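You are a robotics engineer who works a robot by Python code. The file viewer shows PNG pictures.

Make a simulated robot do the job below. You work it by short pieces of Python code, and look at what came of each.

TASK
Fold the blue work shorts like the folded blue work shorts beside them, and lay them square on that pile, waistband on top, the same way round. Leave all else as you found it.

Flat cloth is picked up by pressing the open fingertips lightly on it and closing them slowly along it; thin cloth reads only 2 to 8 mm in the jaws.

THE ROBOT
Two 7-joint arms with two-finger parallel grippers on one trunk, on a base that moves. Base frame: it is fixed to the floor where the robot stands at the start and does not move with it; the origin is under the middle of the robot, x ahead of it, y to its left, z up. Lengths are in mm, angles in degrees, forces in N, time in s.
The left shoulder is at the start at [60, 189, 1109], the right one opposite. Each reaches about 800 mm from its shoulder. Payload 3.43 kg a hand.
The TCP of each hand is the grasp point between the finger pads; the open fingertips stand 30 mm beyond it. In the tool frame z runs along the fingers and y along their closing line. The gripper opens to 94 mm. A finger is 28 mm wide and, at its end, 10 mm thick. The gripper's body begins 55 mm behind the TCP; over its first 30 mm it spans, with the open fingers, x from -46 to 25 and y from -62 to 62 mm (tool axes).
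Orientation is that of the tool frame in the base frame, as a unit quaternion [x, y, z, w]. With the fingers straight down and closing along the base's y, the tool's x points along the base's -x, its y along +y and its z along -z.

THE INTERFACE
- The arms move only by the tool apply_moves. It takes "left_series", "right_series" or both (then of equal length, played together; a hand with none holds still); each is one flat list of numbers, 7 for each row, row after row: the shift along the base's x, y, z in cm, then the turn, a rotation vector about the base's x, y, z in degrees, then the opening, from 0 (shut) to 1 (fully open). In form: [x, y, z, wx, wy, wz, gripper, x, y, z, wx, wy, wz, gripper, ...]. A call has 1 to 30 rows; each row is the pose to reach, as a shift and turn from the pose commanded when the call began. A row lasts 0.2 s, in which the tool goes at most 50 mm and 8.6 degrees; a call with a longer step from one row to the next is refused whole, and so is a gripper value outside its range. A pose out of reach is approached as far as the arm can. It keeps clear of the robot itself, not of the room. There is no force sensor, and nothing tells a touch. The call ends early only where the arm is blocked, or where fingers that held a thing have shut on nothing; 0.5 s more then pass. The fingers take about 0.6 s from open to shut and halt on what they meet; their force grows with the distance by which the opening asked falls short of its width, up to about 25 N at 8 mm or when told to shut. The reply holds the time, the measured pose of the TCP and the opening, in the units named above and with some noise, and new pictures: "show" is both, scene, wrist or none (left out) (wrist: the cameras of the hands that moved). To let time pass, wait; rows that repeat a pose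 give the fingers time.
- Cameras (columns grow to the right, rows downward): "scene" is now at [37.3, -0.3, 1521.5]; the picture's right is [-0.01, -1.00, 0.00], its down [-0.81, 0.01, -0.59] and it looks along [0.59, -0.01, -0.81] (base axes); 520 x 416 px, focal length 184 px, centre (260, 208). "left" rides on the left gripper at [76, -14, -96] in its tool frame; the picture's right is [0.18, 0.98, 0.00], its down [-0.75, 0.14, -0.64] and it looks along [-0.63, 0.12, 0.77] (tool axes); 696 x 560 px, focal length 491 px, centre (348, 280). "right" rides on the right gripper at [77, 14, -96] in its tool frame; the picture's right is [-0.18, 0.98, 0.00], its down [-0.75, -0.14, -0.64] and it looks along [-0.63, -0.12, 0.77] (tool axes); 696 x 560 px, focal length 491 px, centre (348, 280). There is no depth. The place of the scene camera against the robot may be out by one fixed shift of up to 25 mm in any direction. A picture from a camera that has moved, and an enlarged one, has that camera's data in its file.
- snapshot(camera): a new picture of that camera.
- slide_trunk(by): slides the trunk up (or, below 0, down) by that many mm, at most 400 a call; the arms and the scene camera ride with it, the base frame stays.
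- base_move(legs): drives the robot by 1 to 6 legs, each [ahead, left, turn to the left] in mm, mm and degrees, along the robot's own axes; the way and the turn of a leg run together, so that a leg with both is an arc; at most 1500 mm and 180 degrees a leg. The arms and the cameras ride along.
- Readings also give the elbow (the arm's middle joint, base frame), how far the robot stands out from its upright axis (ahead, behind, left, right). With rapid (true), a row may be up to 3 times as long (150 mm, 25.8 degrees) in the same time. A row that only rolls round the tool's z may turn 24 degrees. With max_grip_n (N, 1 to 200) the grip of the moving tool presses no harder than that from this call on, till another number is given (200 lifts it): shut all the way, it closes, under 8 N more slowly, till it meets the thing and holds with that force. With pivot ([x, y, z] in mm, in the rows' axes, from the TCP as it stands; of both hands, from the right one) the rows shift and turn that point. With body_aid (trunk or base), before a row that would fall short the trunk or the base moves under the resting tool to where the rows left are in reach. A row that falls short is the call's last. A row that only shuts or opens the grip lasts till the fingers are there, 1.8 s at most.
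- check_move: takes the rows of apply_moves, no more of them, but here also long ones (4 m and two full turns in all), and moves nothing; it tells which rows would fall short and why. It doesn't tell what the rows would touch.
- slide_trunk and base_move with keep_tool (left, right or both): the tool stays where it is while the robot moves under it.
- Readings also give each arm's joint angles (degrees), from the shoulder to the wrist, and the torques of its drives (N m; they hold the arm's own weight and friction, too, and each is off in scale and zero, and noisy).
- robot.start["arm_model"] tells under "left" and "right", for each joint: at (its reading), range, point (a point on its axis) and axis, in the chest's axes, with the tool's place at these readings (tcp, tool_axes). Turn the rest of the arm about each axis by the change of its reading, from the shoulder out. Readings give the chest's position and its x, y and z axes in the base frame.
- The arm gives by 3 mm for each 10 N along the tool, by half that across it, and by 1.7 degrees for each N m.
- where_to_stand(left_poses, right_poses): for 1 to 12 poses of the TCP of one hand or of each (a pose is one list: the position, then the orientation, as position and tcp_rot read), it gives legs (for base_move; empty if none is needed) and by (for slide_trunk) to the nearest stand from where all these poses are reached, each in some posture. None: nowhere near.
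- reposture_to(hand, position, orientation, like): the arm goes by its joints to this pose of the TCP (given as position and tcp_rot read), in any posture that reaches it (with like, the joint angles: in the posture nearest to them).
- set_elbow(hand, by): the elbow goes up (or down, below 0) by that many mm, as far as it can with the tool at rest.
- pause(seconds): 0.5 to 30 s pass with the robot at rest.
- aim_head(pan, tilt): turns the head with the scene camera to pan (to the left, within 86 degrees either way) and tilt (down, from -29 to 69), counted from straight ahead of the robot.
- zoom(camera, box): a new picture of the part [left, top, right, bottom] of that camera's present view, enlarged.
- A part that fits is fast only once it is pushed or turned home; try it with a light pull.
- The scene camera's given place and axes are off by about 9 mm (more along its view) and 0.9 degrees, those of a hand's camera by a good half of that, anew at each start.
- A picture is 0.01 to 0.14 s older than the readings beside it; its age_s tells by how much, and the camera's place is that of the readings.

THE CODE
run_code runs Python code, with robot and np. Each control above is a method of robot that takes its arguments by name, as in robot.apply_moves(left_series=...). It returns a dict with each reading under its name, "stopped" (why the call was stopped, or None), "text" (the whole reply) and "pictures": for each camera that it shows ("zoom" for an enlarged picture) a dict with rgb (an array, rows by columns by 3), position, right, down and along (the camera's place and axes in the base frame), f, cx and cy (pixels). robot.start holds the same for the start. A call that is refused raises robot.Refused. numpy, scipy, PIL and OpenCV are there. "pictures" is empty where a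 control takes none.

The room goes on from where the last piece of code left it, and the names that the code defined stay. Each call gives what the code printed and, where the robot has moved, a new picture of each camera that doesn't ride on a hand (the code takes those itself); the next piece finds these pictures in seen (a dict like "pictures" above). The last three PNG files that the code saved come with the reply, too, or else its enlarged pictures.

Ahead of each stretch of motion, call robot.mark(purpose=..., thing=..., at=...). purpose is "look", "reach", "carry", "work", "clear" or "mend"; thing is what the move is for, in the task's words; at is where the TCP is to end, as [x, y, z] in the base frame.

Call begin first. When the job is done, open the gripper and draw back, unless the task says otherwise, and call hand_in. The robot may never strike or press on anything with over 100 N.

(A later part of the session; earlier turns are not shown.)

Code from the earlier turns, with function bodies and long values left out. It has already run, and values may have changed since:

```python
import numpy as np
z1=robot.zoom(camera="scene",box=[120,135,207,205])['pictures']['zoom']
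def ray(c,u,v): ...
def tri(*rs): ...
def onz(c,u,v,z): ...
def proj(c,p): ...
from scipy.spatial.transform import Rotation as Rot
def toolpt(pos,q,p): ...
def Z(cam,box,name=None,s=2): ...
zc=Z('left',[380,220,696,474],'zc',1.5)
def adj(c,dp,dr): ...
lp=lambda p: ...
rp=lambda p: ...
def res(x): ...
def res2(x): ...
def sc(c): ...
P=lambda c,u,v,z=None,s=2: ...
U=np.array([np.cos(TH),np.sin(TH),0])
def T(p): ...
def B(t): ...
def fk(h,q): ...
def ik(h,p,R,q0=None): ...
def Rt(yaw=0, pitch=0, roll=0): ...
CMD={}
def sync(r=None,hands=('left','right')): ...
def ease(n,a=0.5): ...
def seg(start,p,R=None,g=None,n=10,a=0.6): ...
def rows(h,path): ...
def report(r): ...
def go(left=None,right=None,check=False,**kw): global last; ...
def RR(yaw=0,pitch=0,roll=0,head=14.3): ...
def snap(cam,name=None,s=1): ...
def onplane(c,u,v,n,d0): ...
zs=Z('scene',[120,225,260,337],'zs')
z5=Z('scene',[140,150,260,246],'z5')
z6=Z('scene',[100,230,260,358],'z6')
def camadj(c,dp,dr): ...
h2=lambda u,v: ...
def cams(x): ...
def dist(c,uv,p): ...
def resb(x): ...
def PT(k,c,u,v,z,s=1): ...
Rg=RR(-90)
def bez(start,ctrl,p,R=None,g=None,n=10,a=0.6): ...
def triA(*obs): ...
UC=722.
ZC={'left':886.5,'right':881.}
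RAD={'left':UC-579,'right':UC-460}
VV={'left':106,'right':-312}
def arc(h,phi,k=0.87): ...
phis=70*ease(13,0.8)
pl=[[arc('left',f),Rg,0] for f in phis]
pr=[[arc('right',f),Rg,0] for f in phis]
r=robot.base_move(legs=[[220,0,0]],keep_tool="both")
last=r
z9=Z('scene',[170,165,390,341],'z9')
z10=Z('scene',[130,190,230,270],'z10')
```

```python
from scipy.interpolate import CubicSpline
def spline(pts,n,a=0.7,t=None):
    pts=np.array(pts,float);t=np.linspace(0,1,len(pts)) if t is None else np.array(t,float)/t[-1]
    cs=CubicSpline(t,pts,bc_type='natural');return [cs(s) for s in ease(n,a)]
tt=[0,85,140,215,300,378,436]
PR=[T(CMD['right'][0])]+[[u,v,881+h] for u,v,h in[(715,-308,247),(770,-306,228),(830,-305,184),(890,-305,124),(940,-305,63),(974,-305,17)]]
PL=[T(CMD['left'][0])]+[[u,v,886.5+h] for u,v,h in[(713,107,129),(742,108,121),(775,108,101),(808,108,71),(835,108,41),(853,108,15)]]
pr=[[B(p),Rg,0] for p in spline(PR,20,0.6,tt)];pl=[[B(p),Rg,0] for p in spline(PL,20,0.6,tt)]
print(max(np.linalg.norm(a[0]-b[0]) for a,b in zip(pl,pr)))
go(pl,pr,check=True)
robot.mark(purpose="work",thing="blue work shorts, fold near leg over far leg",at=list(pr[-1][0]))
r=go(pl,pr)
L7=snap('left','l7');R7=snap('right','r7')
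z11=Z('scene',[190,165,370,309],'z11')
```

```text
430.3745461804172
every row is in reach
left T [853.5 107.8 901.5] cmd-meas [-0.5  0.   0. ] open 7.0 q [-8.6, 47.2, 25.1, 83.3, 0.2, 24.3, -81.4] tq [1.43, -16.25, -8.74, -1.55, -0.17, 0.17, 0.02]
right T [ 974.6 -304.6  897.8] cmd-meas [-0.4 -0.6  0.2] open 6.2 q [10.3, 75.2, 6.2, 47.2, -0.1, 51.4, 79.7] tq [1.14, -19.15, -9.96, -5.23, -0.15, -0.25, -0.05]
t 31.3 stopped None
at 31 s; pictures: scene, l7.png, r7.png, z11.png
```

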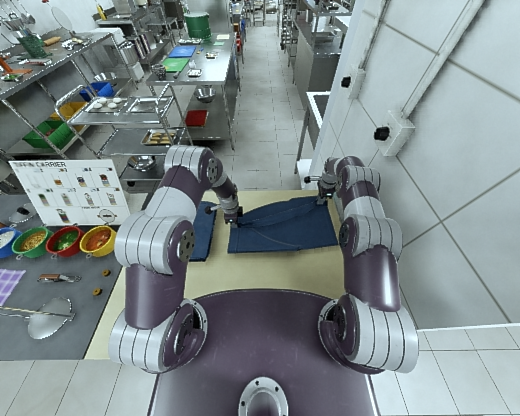

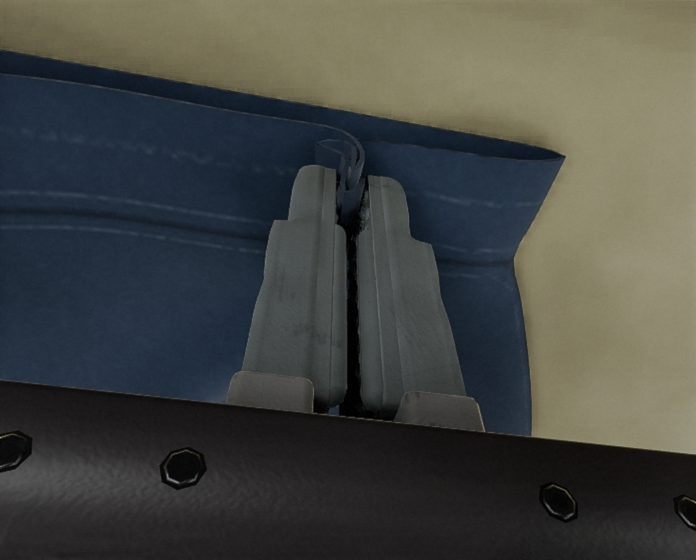

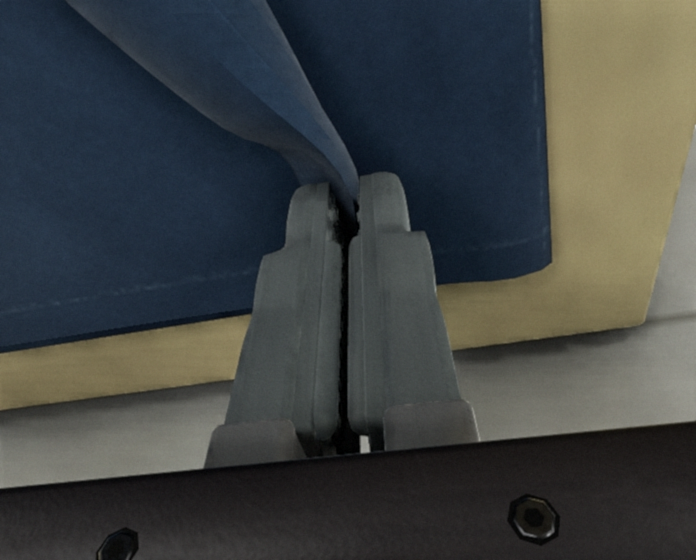

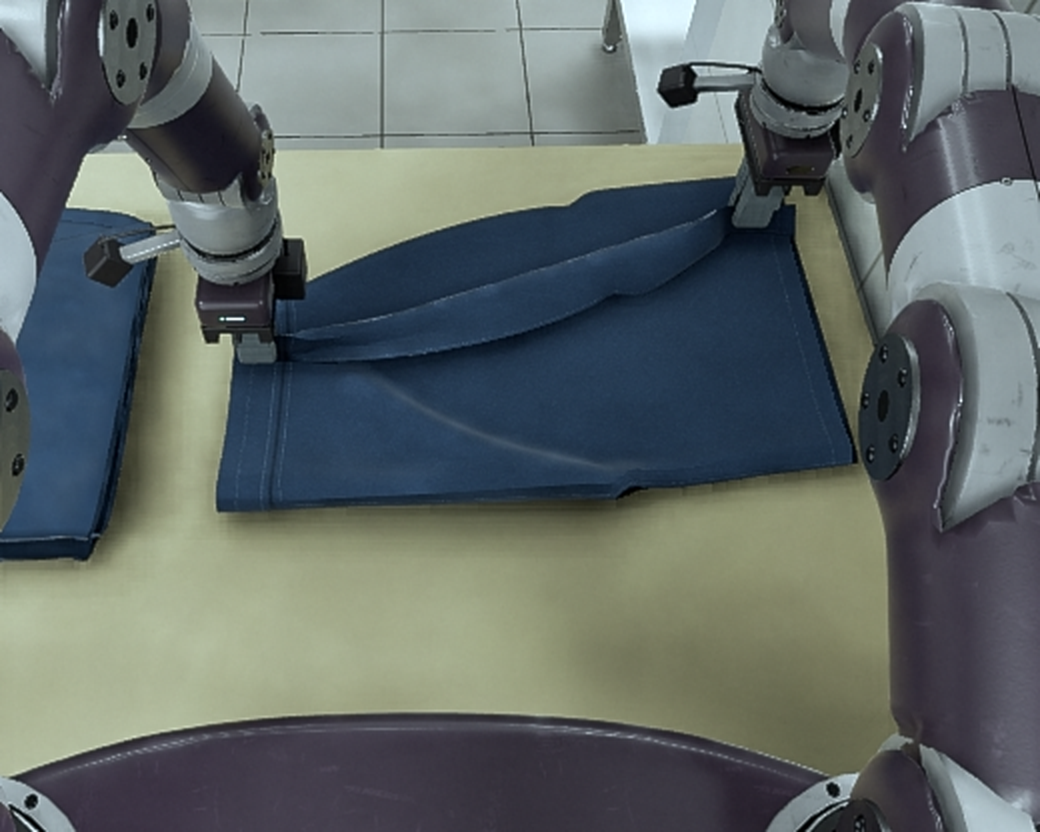

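```python
pl=seg(CMD['left'],B([873,108,903]),g=1,n=5,a=0);pr=seg(CMD['right'],B([994,-305,899]),RR(-90,3),g=1,n=5,a=0)
pl+=[pl[-1]];pr+=[pr[-1]]
robot.mark(purpose="clear",thing="blue work shorts, let the side seam go",at=list(pr[-1][0]))
r=go(pl,pr)
L8=snap('left','l8');R8=snap('right','r8')
z12=Z('scene',[190,165,370,309],'z12')
```

```text
left T [873.1 108.3 902.6] cmd-meas [-0.  -0.3  0.4] open 94.0 q [-8.2, 50.0, 23.0, 79.1, 0.1, 27.8, -81.6] tq [0.7, -17.23, -9.28, -1.53, -0.1, 0.21, 0.04]
right T [ 994.5 -304.7  898.2] cmd-meas [-0.4 -0.4  0.8] open 94.0 q [10.2, 78.2, 4.5, 43.2, 0.8, 51.1, 79.3] tq [0.03, -19.59, -9.26, -4.79, -0.01, -0.09, 0.0]
t 33.3 stopped None
at 33 s; pictures: scene, l8.png, r8.png, z12.png
```

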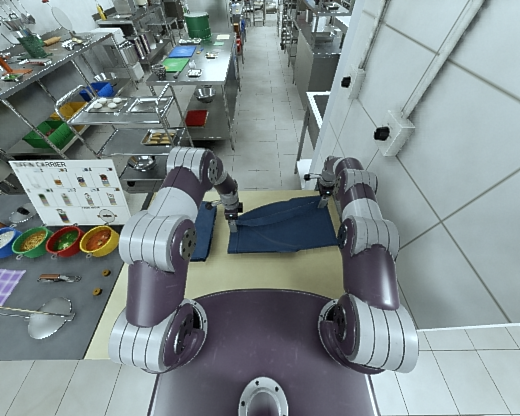

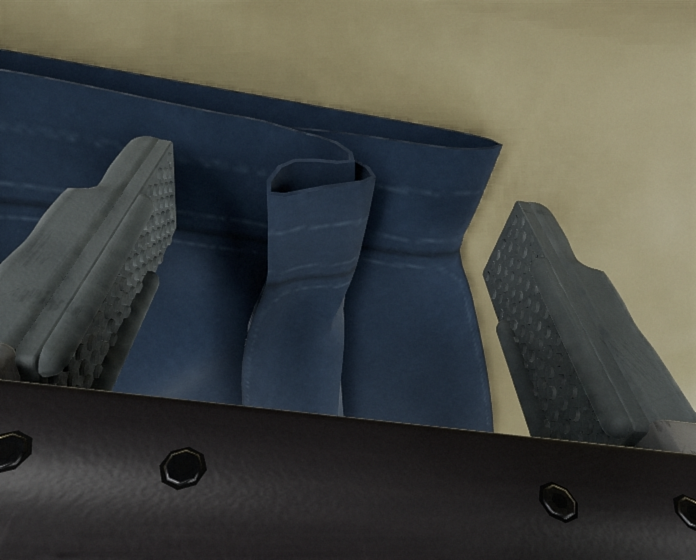

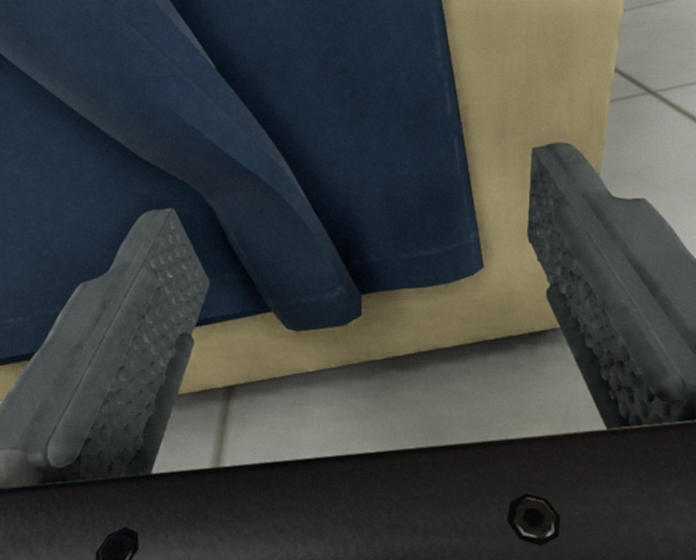

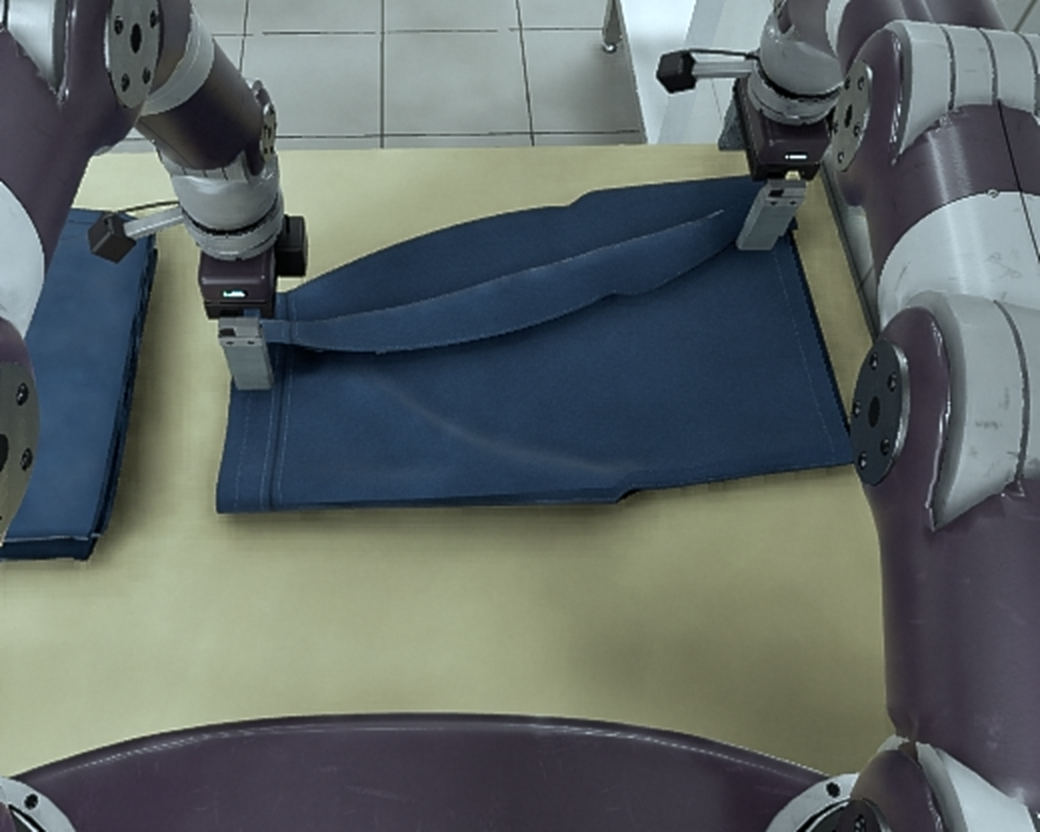

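```python
def tipRow(u_near,v,ztip,w,pit):
    R=RR(-90,pit)
    # near finger's inner tip edge at (u_near,v,ztip)
    y=R.apply([0,1,0]);sgn=-1 if y@U>0 else 1
    p=B([u_near,v,ztip])-R.apply([0,sgn*w/2,30]);return [p,R,w/94]
n=9;ss=ease(n,0.4)
pl=[tipRow(826+(905-826)*s,106,865+8*max(0,1-s/0.18),94-54*s,0) for s in ss]
pr=[tipRow(949+(1026-949)*s,-303,860.5+6*max(0,1-s/0.18),94-60*s,3+10*s) for s in ss]
print(T(pl[-1][0]),T(pr[-1][0]),T(pr[0][0]))
go(pl,pr,check=True)
robot.mark(purpose="work",thing="blue work shorts, smooth the side seam flat",at=list(pr[-1][0]))
r=go(pl,pr)
L9=snap('left','l9');R9=snap('right','r9')
z13=Z('scene',[190,165,370,309],'z13')
```

```text
[925. 106. 895.] [1035.8 -303.   893.6] [ 997.7 -303.   896.7]
every row is in reach
left T [925.1 105.8 895.1] cmd-meas [-0.1  0.2 -0.1] open 40.2 q [-7.7, 60.8, 16.4, 65.4, -0.3, 37.4, -81.9] tq [1.15, -19.26, -10.2, -2.28, -0.13, 0.04, 0.03]
right T [1036.5 -302.9  893.2] cmd-meas [-0.6 -0.3  0.4] open 34.0 q [9.8, 81.9, 3.7, 38.3, 3.2, 43.1, 78.1] tq [0.41, -19.02, -9.29, -5.03, 0.14, -0.19, -0.06]
t 35.8 stopped None
at 36 s; pictures: scene, l9.png, r9.png, z13.png
```

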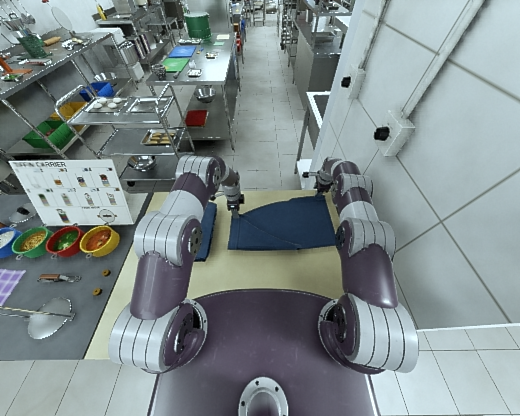

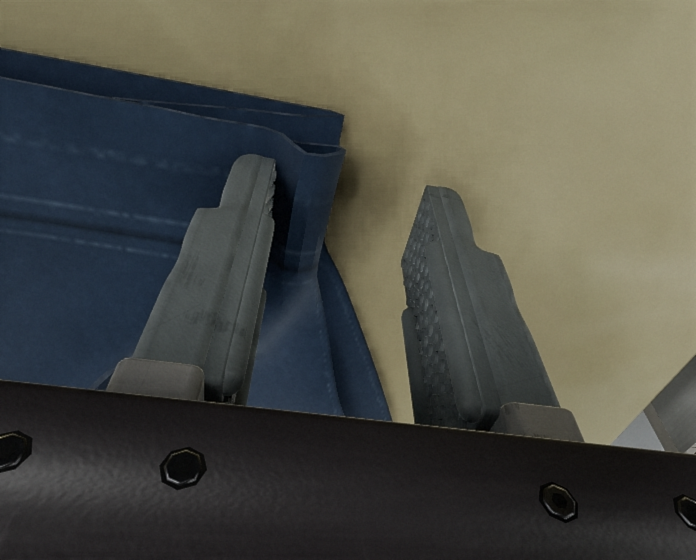

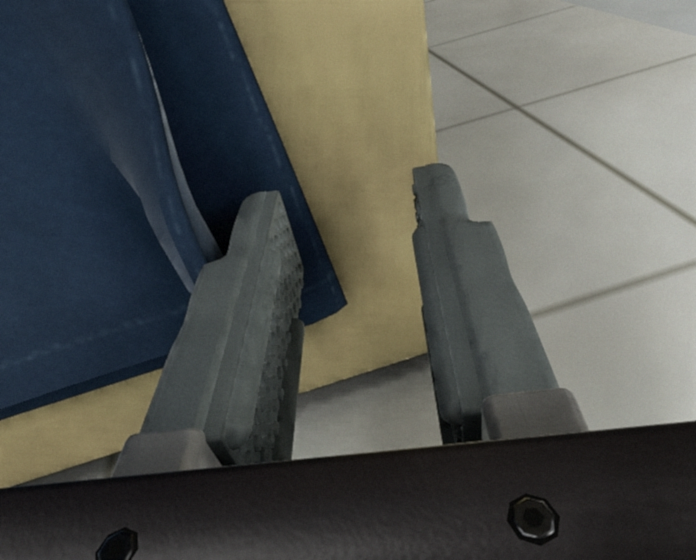

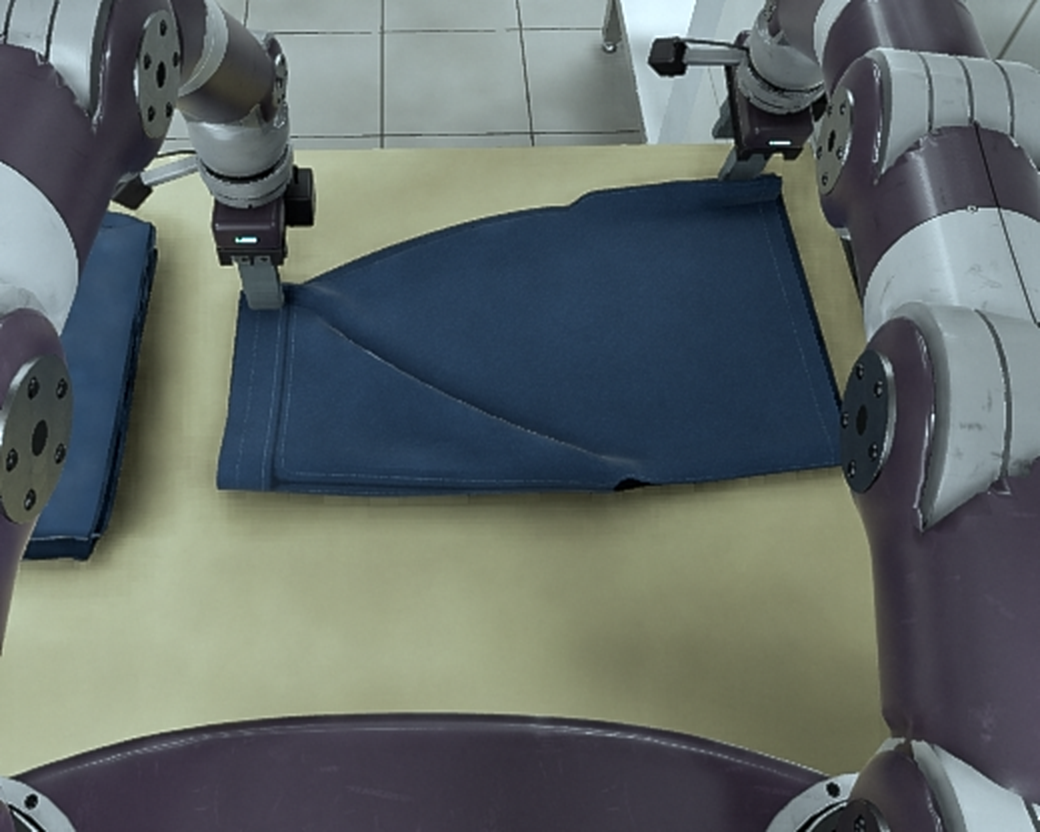

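```python
za1=Z('scene',[280,180,350,236],'za1')
za2=Z('scene',[220,200,310,272],'za2')
za3=Z('right',[40,0,440,400],'za3',1.5)
```

```text
at 36 s; pictures: za1.png, za2.png, za3.png
```

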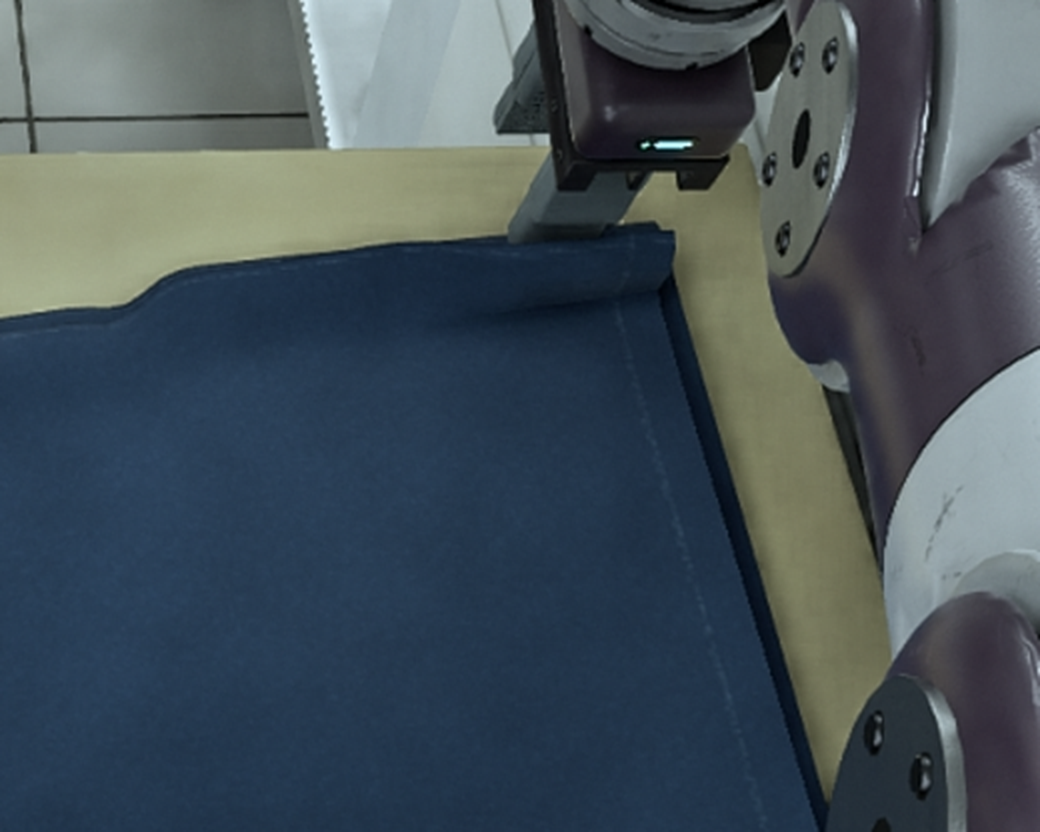

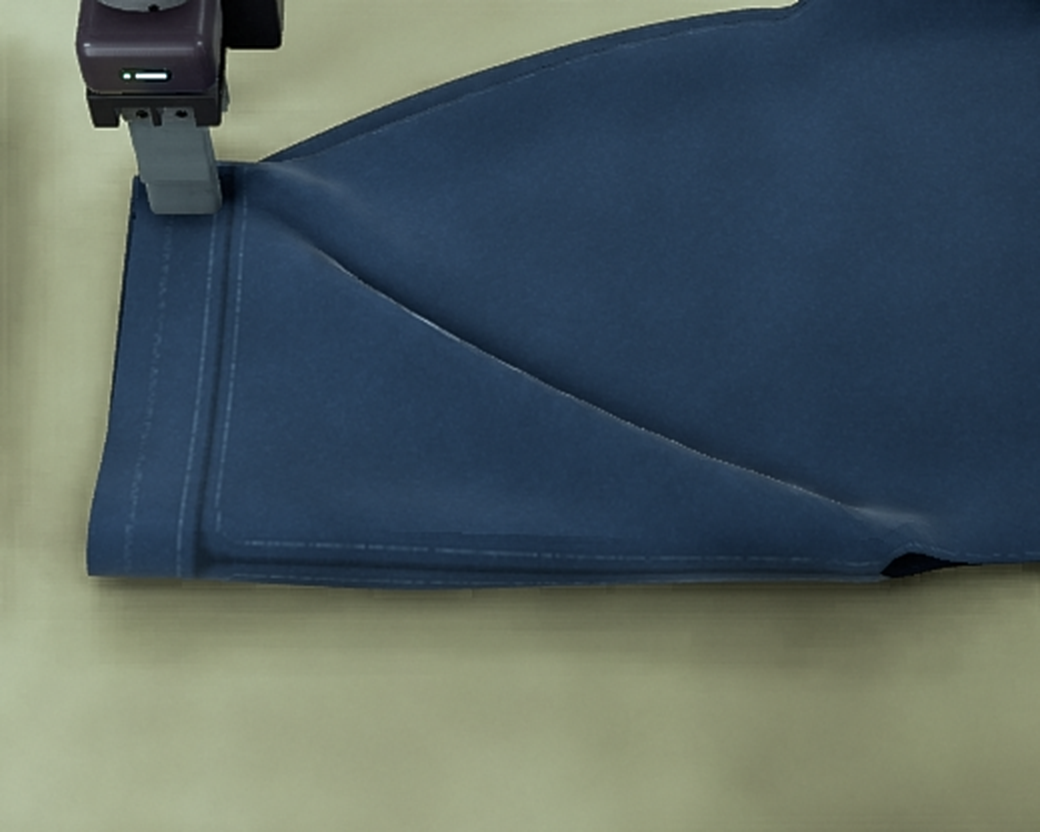

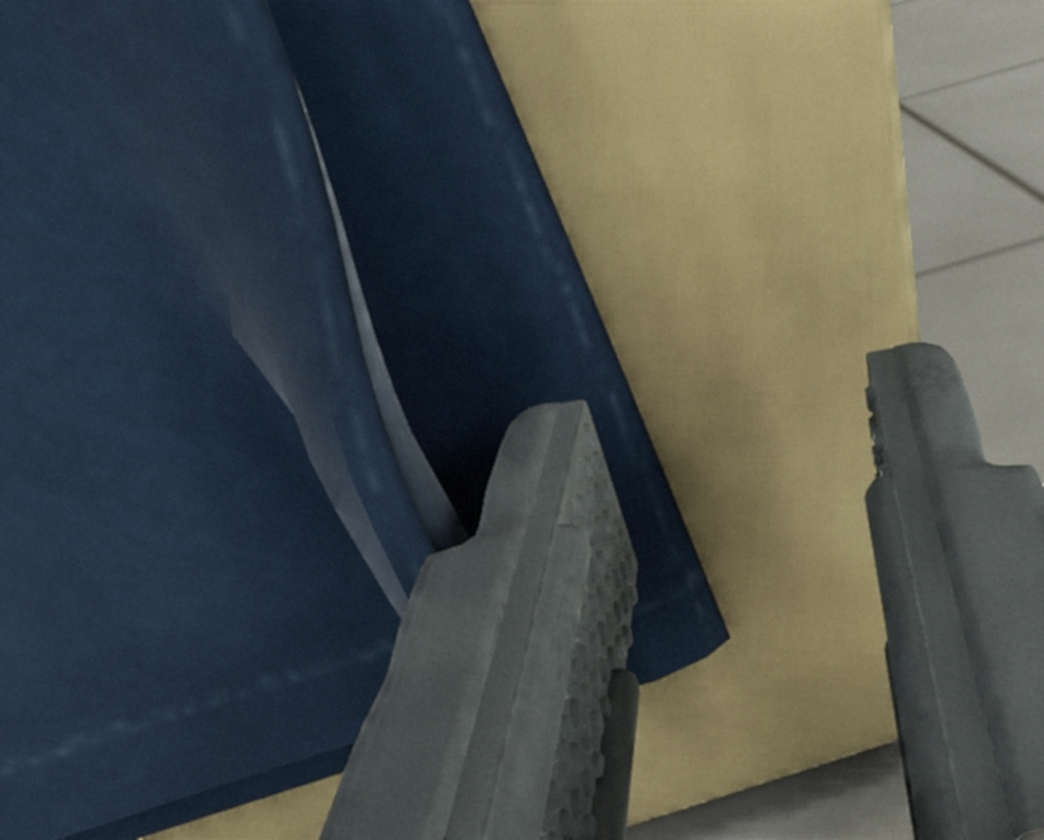

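```python
pl=bez(CMD['left'],B([921,106,925]),B([915,95,960]),n=5)
pr=bez(CMD['right'],B([1052,-303,912]),B([1030,-295,965]),RR(-90,12),n=5)
go(pl,pr,check=True)
robot.mark(purpose="clear",thing="blue work shorts",at=list(pr[-1][0]))
r=go(pl,pr)
L10=snap('left','l10');R10=snap('right','r10')
z14=Z('scene',[190,165,370,309],'z14')
```

```text
every row is in reach
left T [915.1  94.3 959.6] cmd-meas [-0.3  0.7  0.4] open 40.2 q [-9.2, 50.3, 16.6, 72.4, -0.3, 40.7, -80.3] tq [1.42, -17.69, -10.68, -2.81, -0.04, 0.29, -0.03]
right T [1029.7 -294.1  964.5] cmd-meas [ 0.6 -0.8  0.5] open 34.0 q [9.0, 68.9, 5.7, 47.8, 2.6, 45.5, 79.3] tq [0.66, -19.32, -9.68, -5.11, 0.08, -0.23, -0.08]
t 37.3 stopped None
at 37 s; pictures: scene, l10.png, r10.png, z14.png
```

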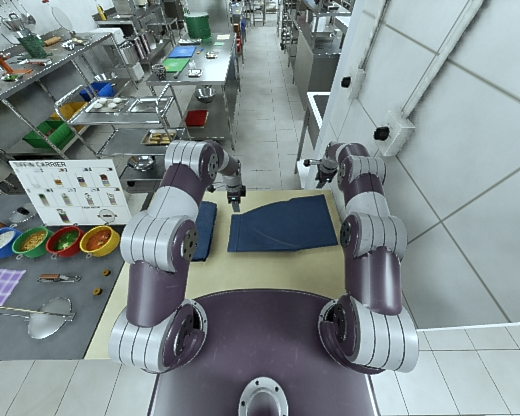

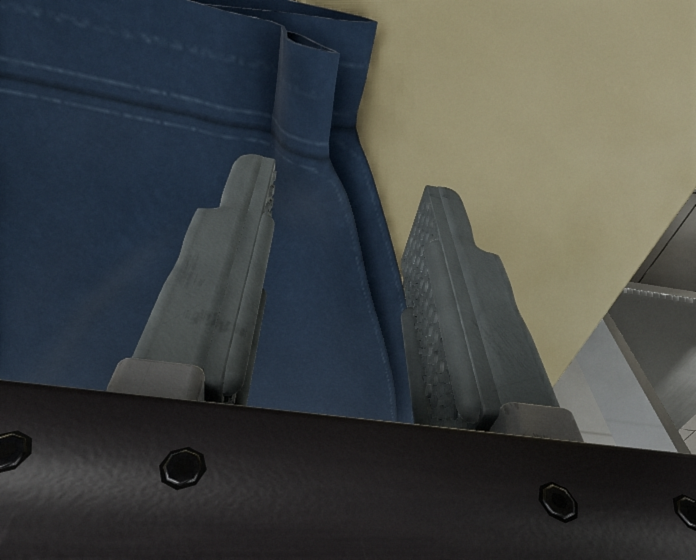

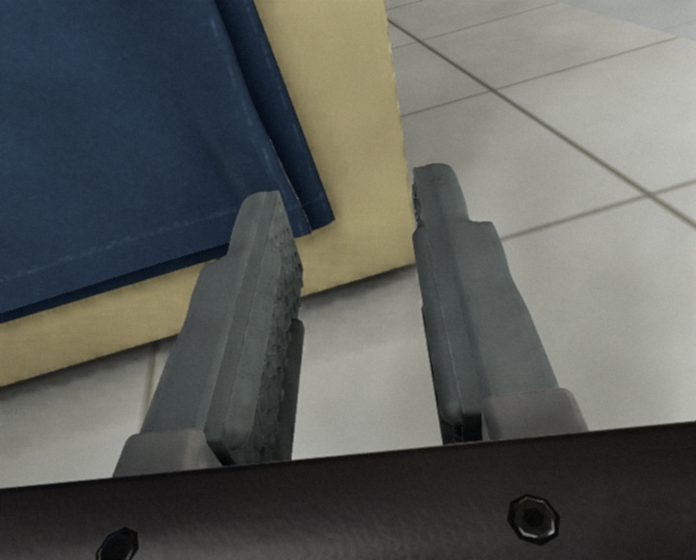

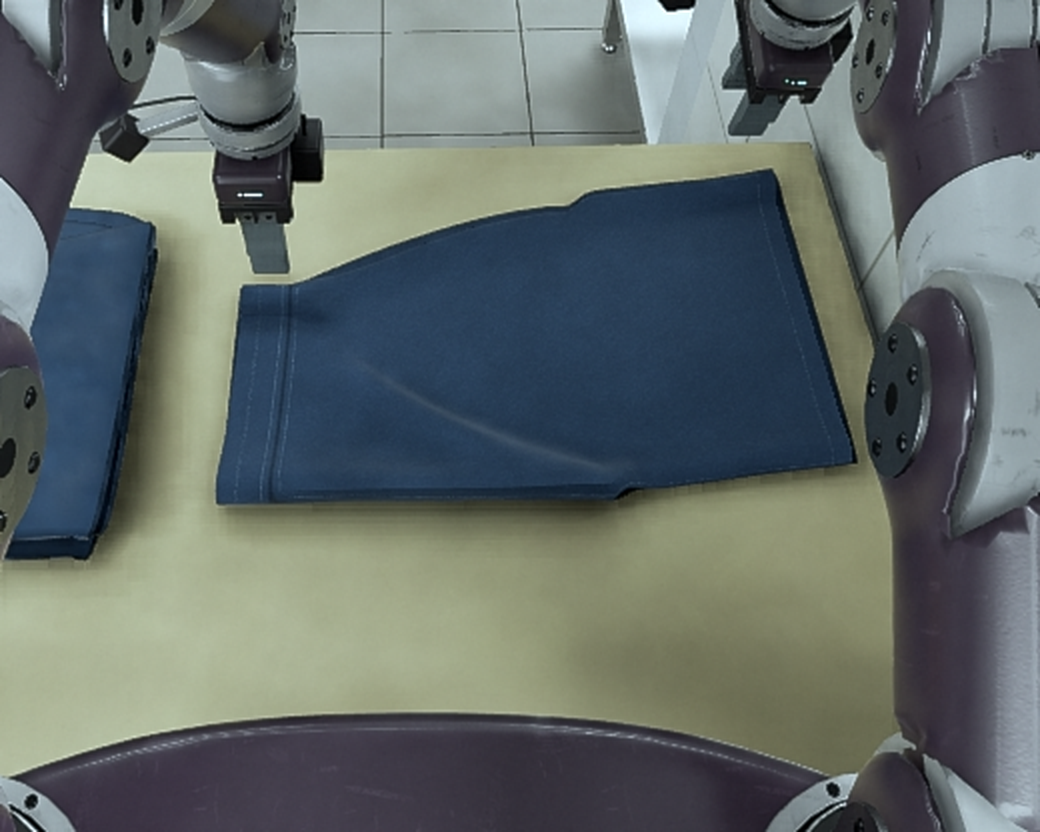

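```python
z15=Z('scene',[165,195,255,267],'z15')
for n,uv in dict(wn=(217,504),wf=(242,285),crotch=(620,498),hin=(857,462),hout=(773,170),notch=(568,207)).items():print(n,PT('S',z14,*uv,862,2))
print('hem far corner top pair',triA(('S',z1,h2(295,182)),('S',z10,h2(518,119))))
print('hem far corner low pair',triA(('S',z1,h2(255,207)),('S',z10,h2(484,124))))
print('near right bottom',triA(('S',z1,h2(705,652)),('S',z10,h2(783,744)),('L',zc,(232/1.5,186/1.5))))
print('near right top',triA(('S',z1,h2(700,575)),('S',z10,h2(783,702)),('L',zc,(208/1.5,312/1.5))))
print('far right top',triA(('S',z1,h2(716,143)),('S',z5,h2(710,187)),('S',z14,h2(153,224))))
for z in(880,890,900):
    print(z,'seam',PT('S',z10,338,305,z,2),PT('S',z10,302,440,z,2),PT('S',z5,320,295,z,2),PT('S',z5,245,500,z,2),'hem',PT('S',z10,441,255,z,2),PT('S',z1,237,305,z,2))
for z in (100,150,200,250): print(z,'bar',PT('S',zs,357,260,z,2),PT('S',zs,350,515,z,2),PT('S',z6,565,368,z,2),PT('S',z6,547,445,z,2))
S=snap('scene');print('table left',PT('S',S,85,358,855),PT('S',S,150,200,855))
```

```text
wn [723.4 131.6 862. ]
wf [917.8 128.9 862. ]
crotch [ 724.6 -165.9  862. ]
hin [ 751.1 -347.4  862. ]
hout [1036.9 -344.3  862. ]
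notch [ 997.1 -154.1  862. ]
hem far corner top pair (array([963. , 377. , 909.2]), array([1.1, 1.1]))
hem far corner low pair (array([972.2, 401.3, 894.2]), array([0.6, 0.6]))
near right bottom (array([681.5, 219.6, 865.8]), array([1. , 0.7, 1.6]))
near right top (array([685.2, 210.2, 899.9]), array([1.7, 0.9, 0.9]))
far right top (array([952.8, 200.5, 902.7]), array([0.2, 0.4, 0.2]))
880 seam [880.7 449.7 880. ] [811.9 444.5 880. ] [884.8 440.7 880. ] [726.4 443.  880. ] hem [907.3 410.4 880. ] [924.4 410.  880. ]
890 seam [874.3 443.4 890. ] [806.5 438.2 890. ] [875.3 434.5 890. ] [719.1 436.8 890. ] hem [900.5 404.6 890. ] [910.2 403.3 890. ]
900 seam [867.8 437.1 900. ] [801. 432. 900.] [865.7 428.4 900. ] [711.7 430.6 900. ] hem [893.7 398.8 900. ] [895.9 396.6 900. ]
100 bar [723.1 574.6 100. ] [466.3 573.1 100. ] [538.2 566.5 100. ] [454.6 568.6 100. ]
150 bar [698.7 554.  150. ] [451.1 552.6 150. ] [526.7 547.5 150. ] [445.9 549.5 150. ]
200 bar [674.3 533.4 200. ] [435.8 532.  200. ] [515.2 528.4 200. ] [437.1 530.4 200. ]
250 bar [650.  512.7 250. ] [420.6 511.4 250. ] [503.6 509.3 250. ] [428.3 511.2 250. ]
table left [375.4 556.2 855. ] [1018.8  567.3  855. ]
at 37 s; pictures: z15.png
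```

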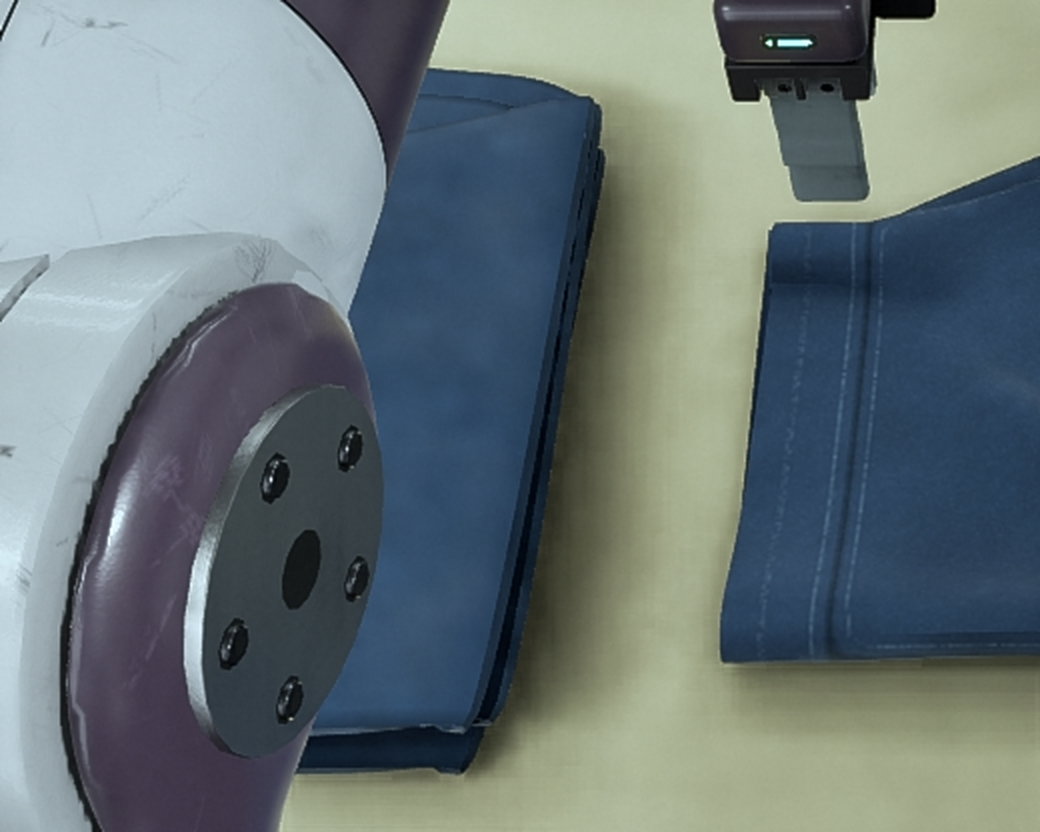

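```python
def segd(a,b,c,d):
    t=np.linspace(0,1,15)[:,None];P1=a+(b-a)*t;P2=c+(d-c)*t
    return np.min(np.linalg.norm(P1[:,None]-P2[None],axis=2))
def armpts(h,q):
    p,R,J=fk(h,q);return [J[1],J[2],J[3],J[4],J[5],J[6],p]
def test(bu,bv,cz,items,qs=None):
    qs=qs or {'left':[-25,60,10,60,0,45,-25],'right':[-20,20,30,110,0,20,20]}
    for (ul,ur,v,z,roll) in items:
        o=[];A={}
        for h,u in(('left',ul),('right',ur)):
            q,e=ik(h,np.array([u-bu,v-bv,z-cz]),Rt(0,0,roll),qs[h]);qs[h]=q;A[h]=armpts(h,q);o+=[h[0],round(e),q.round().astype(int).tolist()]
        d=min(segd(A['left'][i],A['left'][i+1],A['right'][j],A['right'][j+1]) for i in range(6) for j in range(6))
        print((v,z,roll),*o,'gap',round(d))
print(Rt(0,0,45)@[0,0,1])
for bu,bv,cz in((420,-35,1217),(430,-40,1217),(430,-40,1260)):
    print('grasp',bu,bv,cz);test(bu,bv,cz,[(958,758,-143,888,0),(958,758,-143,950,0),(958,758,-143,1020,0)])
for bu,bv,cz in((430,185,1400),(430,130,1400),(380,150,1400)):
    print('place',bu,bv,cz);test(bu,bv,cz,[(920,720,300,1220,0),(920,720,490,1200,0),(920,720,420,1130,10),(920,720,320,1040,28),(920,720,220,945,45),(920,720,170,1000,45)])
```

```text
[ 0.   0.7 -0.7]
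grasp 420 -35 1217
(-143, 888, 0) l 0 [-32, 90, -12, 47, 0, 55, 32] r 0 [-16, 33, 40, 105, 0, 2, 16] gap 107
(-143, 950, 0) l 3 [-32, 79, -12, 57, 0, 55, 32] r 0 [-16, 23, 36, 112, 0, 9, 16] gap 117
(-143, 1020, 0) l 13 [-32, 68, -12, 66, 0, 55, 32] r 0 [-16, 12, 30, 118, 0, 20, 16] gap 126
grasp 430 -40 1217
(-143, 888, 0) l 0 [-32, 79, 4, 44, 0, 52, 32] r 0 [-18, 33, 40, 107, -1, 0, 19] gap 106
(-143, 950, 0) l 0 [-32, 70, 5, 51, 0, 55, 32] r 0 [-18, 22, 36, 114, 0, 8, 18] gap 116
(-143, 1020, 0) l 8 [-32, 67, -12, 68, 0, 55, 32] r 0 [-18, 11, 30, 120, 0, 19, 18] gap 128
grasp 430 -40 1260
(-143, 888, 0) l 0 [-32, 88, 2, 38, 0, 52, 32] r 0 [-18, 41, 42, 100, 0, -4, 18] gap 100
(-143, 950, 0) l 0 [-32, 76, 4, 47, 0, 53, 32] r 0 [-18, 29, 39, 109, 0, 2, 18] gap 109
(-143, 1020, 0) l 1 [-32, 74, -12, 63, 0, 55, 32] r 0 [-18, 18, 34, 117, 0, 12, 18] gap 121
place 430 185 1400
(300, 1220, 0) l 0 [-10, 34, 17, 88, 0, 41, 10] r 0 [-53, 24, 23, 100, 0, 34, 53] gap 111
(490, 1200, 0) l 0 [15, 38, 17, 86, 0, 40, -15] r 5 [-65, 67, -12, 69, 0, 55, 65] gap 78
(420, 1130, 10) l 0 [1, 42, 24, 83, -20, 31, 15] r 0 [-59, 57, -1, 93, 13, 23, 47] gap 85
(320, 1040, 28) l 0 [-19, 63, 25, 64, -39, 45, 51] r 0 [-45, 19, 95, 42, 80, 20, -31] gap 149
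(220, 945, 45) l 40 [-34, 103, -12, 60, -42, 55, 64] r 0 [-19, 49, 95, 31, 104, 43, -83] gap 136
(170, 1000, 45) l 51 [-38, 94, -12, 67, -39, 55, 64] r 0 [-7, 31, 95, 52, 95, 45, -87] gap 138
place 430 130 1400
(300, 1220, 0) l 0 [-2, 33, 17, 90, 0, 40, 2] r 0 [-57, 32, 19, 90, 0, 40, 57] gap 98
(490, 1200, 0) l 0 [22, 41, 15, 81, 0, 43, -22] r 26 [-67, 72, -12, 58, 0, 55, 67] gap 79
(420, 1130, 10) l 0 [9, 43, 24, 82, -20, 31, 8] r 0 [-62, 64, -3, 79, 9, 32, 55] gap 86
(320, 1040, 28) l 0 [-12, 59, 31, 65, -44, 41, 50] r 0 [-51, 28, 91, 30, 64, 19, -8] gap 156
(220, 945, 45) l 25 [-29, 103, -12, 63, -46, 55, 64] r 0 [-30, 51, 95, 23, 110, 40, -76] gap 142
(170, 1000, 45) l 35 [-33, 93, -12, 71, -43, 55, 65] r 0 [-20, 32, 95, 48, 106, 44, -84] gap 133
place 380 150 1400
(300, 1220, 0) l 0 [-5, 43, 13, 76, 0, 48, 5] r 0 [-50, 34, 18, 87, 0, 42, 50] gap 97
(490, 1200, 0) l 0 [17, 49, 11, 70, 0, 50, -17] r 28 [-62, 73, -12, 58, 0, 55, 62] gap 80
(420, 1130, 10) l 0 [5, 52, 18, 71, -16, 39, 7] r 0 [-56, 66, -4, 76, 10, 34, 49] gap 87
(320, 1040, 28) l 0 [-13, 71, 18, 55, -37, 49, 41] r 0 [-43, 34, 78, 38, 66, 22, -17] gap 131
(220, 945, 45) l 46 [-27, 105, -12, 52, -45, 55, 58] r 0 [-22, 56, 93, 12, 92, 41, -63] gap 150
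(170, 1000, 45) l 55 [-32, 96, -12, 61, -43, 55, 59] r 0 [-13, 36, 95, 35, 89, 44, -70] gap 146
at 37 s; pictures: none, as the robot has not moved
```

```python
def evalpose(bu,bv,hd,cz,items,verbose=False):
    Rh=Rot.from_euler('z',-hd,degrees=True).as_matrix()
    qs={'left':[-15,60,10,60,0,45,15],'right':[-20,20,30,110,0,20,20]};E=0;G=1e9
    for (ul,ur,v,z,roll,pl_,pr_) in items:
        A={};o=[]
        for h,u,pt in(('left',ul,pl_),('right',ur,pr_)):
            R=Rot.from_euler('x',roll,degrees=True).as_matrix()@Rt(0,pt,0)
            q,e=ik(h,Rh@np.array([u-bu,v-bv,z-cz]),Rh@R,qs[h]);qs[h]=q;A[h]=armpts(h,q);E=max(E,e);o+=[h[0],round(e),q.round().astype(int).tolist()]
        ds=[(segd(A['left'][i],A['left'][i+1],A['right'][j],A['right'][j+1]),i,j) for i in range(6) for j in range(6)]
        G=min(G,min(ds)[0])
        if verbose:print((v,z,roll),*o,'gap',round(min(ds)[0]),min(ds)[1:])
    return round(E),round(G)
gi=[(958,758,-143,888,0,0,0),(958,758,-143,1000,0,0,0)]
evalpose(430,-40,0,1217,gi,True)
for bu,bv,hd in((430,-40,0),(430,-12,0),(400,-12,-10),(420,-12,-10),(420,30,-15),(420,60,-25),(400,40,-20),(420,100,-30)):
    print(bu,bv,hd,evalpose(bu,bv,hd,1217,gi))
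pi_=[(920,720,490,1195,5,0,0),(920,720,420,1130,12,0,0),(920,720,320,1040,26,0,0),(920,720,220,945,40,0,0)]
for bu,bv,hd in((430,185,0),(430,140,0),(430,190,-10),(420,190,-20),(430,140,-10)):
    print(bu,bv,hd,[evalpose(bu,bv,hd,cz,pi_) for cz in(1217,1280,1340,1400)])
```

```text
(-143, 888, 0) l 0 [-32, 79, 4, 44, 0, 52, 32] r 0 [-18, 33, 40, 107, -1, 0, 19] gap 106 (2, 3)
(-143, 1000, 0) l 5 [-32, 70, -12, 66, 0, 55, 32] r 0 [-18, 14, 32, 118, 0, 15, 18] gap 125 (2, 3)
430 -40 0 (5, 106)
430 -12 0 (11, 111)
400 -12 -10 (7, 122)
420 -12 -10 (0, 123)
420 30 -15 (4, 135)
420 60 -25 (0, 150)
400 40 -20 (6, 140)
420 100 -30 (1, 159)
430 185 0 [(35, 66), (25, 67), (24, 72), (27, 81)]
430 140 0 [(48, 58), (31, 59), (18, 70), (15, 82)]
430 190 -10 [(41, 48), (23, 58), (12, 65), (15, 75)]
420 190 -20 [(49, 27), (32, 41), (19, 47), (8, 51)]
430 140 -10 [(56, 37), (39, 49), (27, 59), (17, 66)]
at 37 s; pictures: none, as the robot has not moved
```

```python
gi2=[(758,958,-143,888,0,0,0),(758,958,-143,1000,0,0,0)]
for bu,bv,hd in((373,-12,0),(373,-40,0),(373,-30,10),(373,-20,15)):
    print(bu,bv,hd,evalpose(bu,bv,hd,1217,gi2,True))
pi2=[(720,920,490,1195,8,0,0),(720,920,420,1130,15,0,0),(720,920,320,1040,28,0,0),(720,920,220,945,42,0,0)]
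for bu,bv,hd in((430,200,0),(420,185,10),(420,170,20),(410,160,30),(380,170,20)):
    print(bu,bv,hd,[evalpose(bu,bv,hd,cz,pi2) for cz in(1217,1280,1340,1400)])
```

```text
(-143, 888, 0) l 0 [-44, 56, 21, 74, 0, 30, 44] r 0 [-6, 72, 8, 55, 0, 45, 6] gap 88 (3, 1)
(-143, 1000, 0) l 0 [-44, 41, 18, 82, 0, 40, 44] r 0 [-6, 58, 6, 63, 0, 53, 6] gap 90 (3, 1)
373 -12 0 (0, 88)
(-143, 888, 0) l 0 [-42, 52, 23, 79, 0, 26, 42] r 0 [-9, 73, 7, 53, 0, 46, 9] gap 88 (3, 1)
(-143, 1000, 0) l 0 [-42, 37, 20, 86, 0, 37, 42] r 0 [-9, 59, 5, 62, 0, 54, 9] gap 92 (3, 2)
373 -40 0 (0, 88)
(-143, 888, 0) l 0 [-51, 59, 19, 70, 0, 33, 41] r 0 [3, 64, 14, 64, 0, 38, 7] gap 107 (3, 1)
(-143, 1000, 0) l 0 [-51, 44, 16, 77, 0, 43, 41] r 0 [3, 50, 11, 72, 0, 47, 7] gap 104 (3, 1)
373 -30 10 (0, 104)
(-143, 888, 0) l 0 [-55, 63, 16, 64, 0, 37, 40] r 0 [10, 61, 16, 69, 0, 34, 5] gap 113 (2, 1)
(-143, 1000, 0) l 0 [-55, 49, 13, 72, 0, 46, 40] r 0 [10, 47, 13, 77, 0, 44, 5] gap 106 (3, 1)
373 -20 15 (0, 106)
430 200 0 [(66, 88), (51, 98), (39, 111), (32, 113)]
420 185 10 [(60, 96), (45, 113), (33, 126), (25, 125)]
420 170 20 [(52, 107), (35, 125), (23, 139), (14, 139)]
410 160 30 [(45, 109), (28, 116), (14, 129), (4, 151)]
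380 170 20 [(62, 111), (47, 118), (35, 132), (27, 134)]
at 37 s; pictures: none, as the robot has not moved
```

```python
def items(ul,ur): return [(ul,ur,475,1180,22,0,0),(ul,ur,410,1110,24,0,0),(ul,ur,320,1030,27,0,0),(ul,ur,228,945,30,0,0)]
for nm,(ul,ur),stands in(('farR',(718,922),((420,200,0),(420,185,10),(420,150,10),(420,170,20),(410,150,30),(420,120,20),(380,170,20))),('farL',(922,718),((420,200,0),(420,150,0),(420,185,10),(420,190,-10)))):
    for bu,bv,hd in stands:
        print(nm,bu,bv,hd,[evalpose(bu,bv,hd,cz,items(ul,ur)) for cz in(1217,1280,1340,1400)])
evalpose(420,150,20,1340,items(718,922),True)
```

```text
farR 420 200 0 [(32, 96), (19, 93), (9, 101), (3, 110)]
farR 420 185 10 [(23, 110), (8, 111), (0, 118), (0, 124)]
farR 420 150 10 [(31, 116), (18, 114), (9, 121), (3, 129)]
farR 420 170 20 [(13, 120), (0, 127), (0, 137), (0, 138)]
farR 410 150 30 [(8, 127), (0, 141), (0, 149), (0, 151)]
farR 420 120 20 [(26, 131), (12, 131), (2, 139), (0, 139)]
farR 380 170 20 [(25, 121), (11, 124), (0, 134), (0, 133)]
farL 420 200 0 [(15, 83), (7, 86), (6, 91), (10, 93)]
farL 420 150 0 [(11, 67), (0, 74), (0, 81), (0, 87)]
farL 420 185 10 [(23, 74), (16, 78), (16, 82), (21, 83)]
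farL 420 190 -10 [(6, 63), (0, 78), (0, 85), (0, 92)]
(475, 1180, 22) l 0 [-11, 9, 32, 111, -45, 32, 30] r 0 [-27, 62, 3, 51, 20, 50, 36] gap 160 (3, 3)
(410, 1110, 24) l 0 [-24, 14, 45, 103, -53, 30, 54] r 0 [-21, 53, 16, 64, 33, 35, 16] gap 162 (3, 2)
(320, 1030, 27) l 0 [-41, 30, 50, 89, -51, 33, 70] r 0 [-12, 47, 39, 62, 56, 28, -18] gap 140 (2, 1)
(228, 945, 30) l 0 [-56, 55, 42, 70, -40, 39, 73] r 0 [1, 53, 54, 51, 69, 30, -44] gap 135 (2, 1)
at 37 s; pictures: none, as the robot has not moved
```

```python
gi2=[(754,962,-143,888,0,0,0),(754,962,-143,1020,0,0,0)]
for bu,bv,hd in((373,-20,15),(373,-20,20),(400,-20,20),(420,-20,20),(373,0,25),(400,0,28),(373,-40,15),(420,-40,15)):
    print(bu,bv,hd,[evalpose(bu,bv,hd,cz,gi2) for cz in(1217,1280,1340)])
def cur_base():
    x,y,hd=last['robot x, y, heading'];return np.array([x,y,0.]),hd
def asif(bu,bv,hd,pT,R,dz=0):
    # pose (table axes) as the robot standing at (bu,bv,hd) would have it, expressed for the present stand
    b,h0=cur_base();Q=Rot.from_euler('z',h0-(14.3+hd),degrees=True)
    return b+Q.apply(B(pT)-B([bu,bv,0]))-[0,0,dz],Q*R
def chk(bu,bv,hd,seq,dz=0):
    pl=[];pr=[]
    for (pL,RL,pR,RR_) in seq:
        a=asif(bu,bv,hd,pL,RL,dz);b=asif(bu,bv,hd,pR,RR_,dz);pl.append([*a,0.85]);pr.append([*b,0.85])
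    go(pl,pr,check=True)
R0g=RR(0)
seq=[([754,0,980],RR(-45),[980,-220,980],RR(-45)),([754,-143,960],R0g,[962,-143,960],R0g),([754,-143,888],R0g,[962,-143,888],R0g),([754,-143,1020],R0g,[962,-143,1020],R0g)]
for b in((373,-12,0),(373,-20,15),(400,-20,20)): print(b);chk(*b,seq)
```

```text
373 -20 15 [(0, 102), (0, 106), (0, 109)]
373 -20 20 [(0, 101), (0, 108), (0, 113)]
400 -20 20 [(0, 102), (0, 107), (0, 112)]
420 -20 20 [(0, 102), (0, 106), (0, 111)]
373 0 25 [(0, 94), (0, 104), (0, 112)]
400 0 28 [(0, 89), (0, 93), (0, 99)]
373 -40 15 [(0, 106), (0, 109), (0, 111)]
420 -40 15 [(0, 110), (0, 111), (0, 110)]
(373, -12, 0)
every row is in reach
(373, -20, 15)
every row is in reach
(400, -20, 20)
every row is in reach
at 37 s; pictures: scene
```

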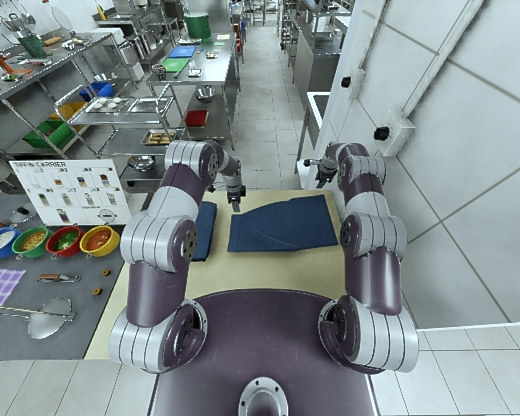

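```python
for b in((373,-12,0),(400,-15,18)):
  for un,dv in((754,0),(754,-30),(754,-60),(754,-100),(800,0),(850,0),(930,0)):
    seq=[([754,0,980],RR(-45),[980,-220,980],RR(-45)),([754,-143,960],R0g,[962,-143,960],R0g),([un,-143+dv,888],R0g,[962,-143,888],R0g)]
    print(b,un,dv,end=': ');chk(*b,seq)
```

```text
(373, -12, 0) 754 0: every row is in reach
(373, -12, 0) 754 -30: every row is in reach
(373, -12, 0) 754 -60: every row is in reach
(373, -12, 0) 754 -100: every row is in reach
(373, -12, 0) 800 0: every row is in reach
(373, -12, 0) 850 0: every row is in reach
(373, -12, 0) 930 0: left hand would fall short: row 3 (row 3: the arm would meet the other arm; short by 92.0 mm and 0.0 degrees; no clear posture reaches the last pose from here; it does with the base 100.0 mm ahead and 0.0 to the left; it does with the tool turned by [-8.0, -13.0, 0.0] degrees about the base axes; with body_aid the robot looks for a place from which the rows are in reach)
right hand would fall short: row 3 (row 3: the arm would meet the other arm; short by 18.0 mm and 0.0 degrees; another posture of the arm reaches the last pose; with body_aid the robot looks for a place from which the rows are in reach)
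(400, -15, 18) 754 0: every row is in reach
(400, -15, 18) 754 -30: every row is in reach
(400, -15, 18) 754 -60: every row is in reach
(400, -15, 18) 754 -100: every row is in reach
(400, -15, 18) 800 0: every row is in reach
(400, -15, 18) 850 0: every row is in reach
(400, -15, 18) 930 0: left hand would fall short: row 3 (row 3: the arm would meet the other arm; short by 92.0 mm and 0.0 degrees; no clear posture reaches the last pose from here; it does with the base 71.0 mm ahead and -71.0 to the left; it does with the tool turned by [-23.0, -20.0, 0.0] degrees about the base axes; with body_aid the robot looks for a place from which the rows are in reach)
at 37 s; pictures: scene
```

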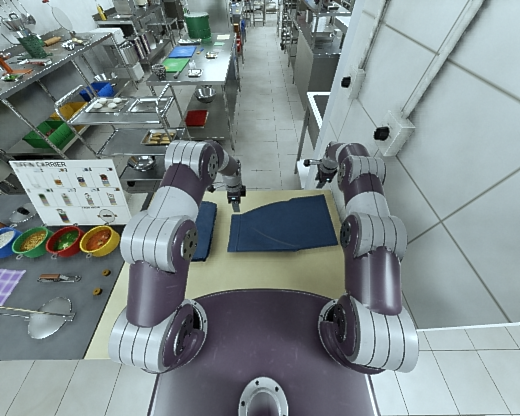

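```python
VF=-143
pl=bez(CMD['left'],B([770,-90,1010]),B([758,VF,918]),R0g,0.85,n=15)
pr=bez(CMD['right'],B([965,-170,990]),B([958,VF,914]),R0g,0.85,n=15)
go(pl,pr,check=True)
robot.mark(purpose="reach",thing="blue work shorts, cross fold line",at=list(pr[-1][0]))
r=go(pl,pr)
L11=snap('left','l11');R11=snap('right','r11')
z16=Z('scene',[130,165,350,341],'z16')
```

```text
every row is in reach
left T [ 758.3 -143.   917.8] cmd-meas [-0.3 -0.   0.2] open 78.3 q [-44.2, 44.5, 31.6, 70.9, 0.1, 33.0, 44.3] tq [0.94, -17.5, -9.71, -1.95, -0.03, 0.15, 0.0]
right T [ 957.9 -142.6  913.6] cmd-meas [ 0.2 -0.3  0.4] open 79.1 q [-7.1, 68.8, 3.2, 63.0, -0.3, 44.8, 7.1] tq [0.08, -18.74, -8.79, -4.04, 0.0, -0.03, 0.02]
t 41.5 stopped None
at 42 s; pictures: scene, l11.png, r11.png, z16.png
```

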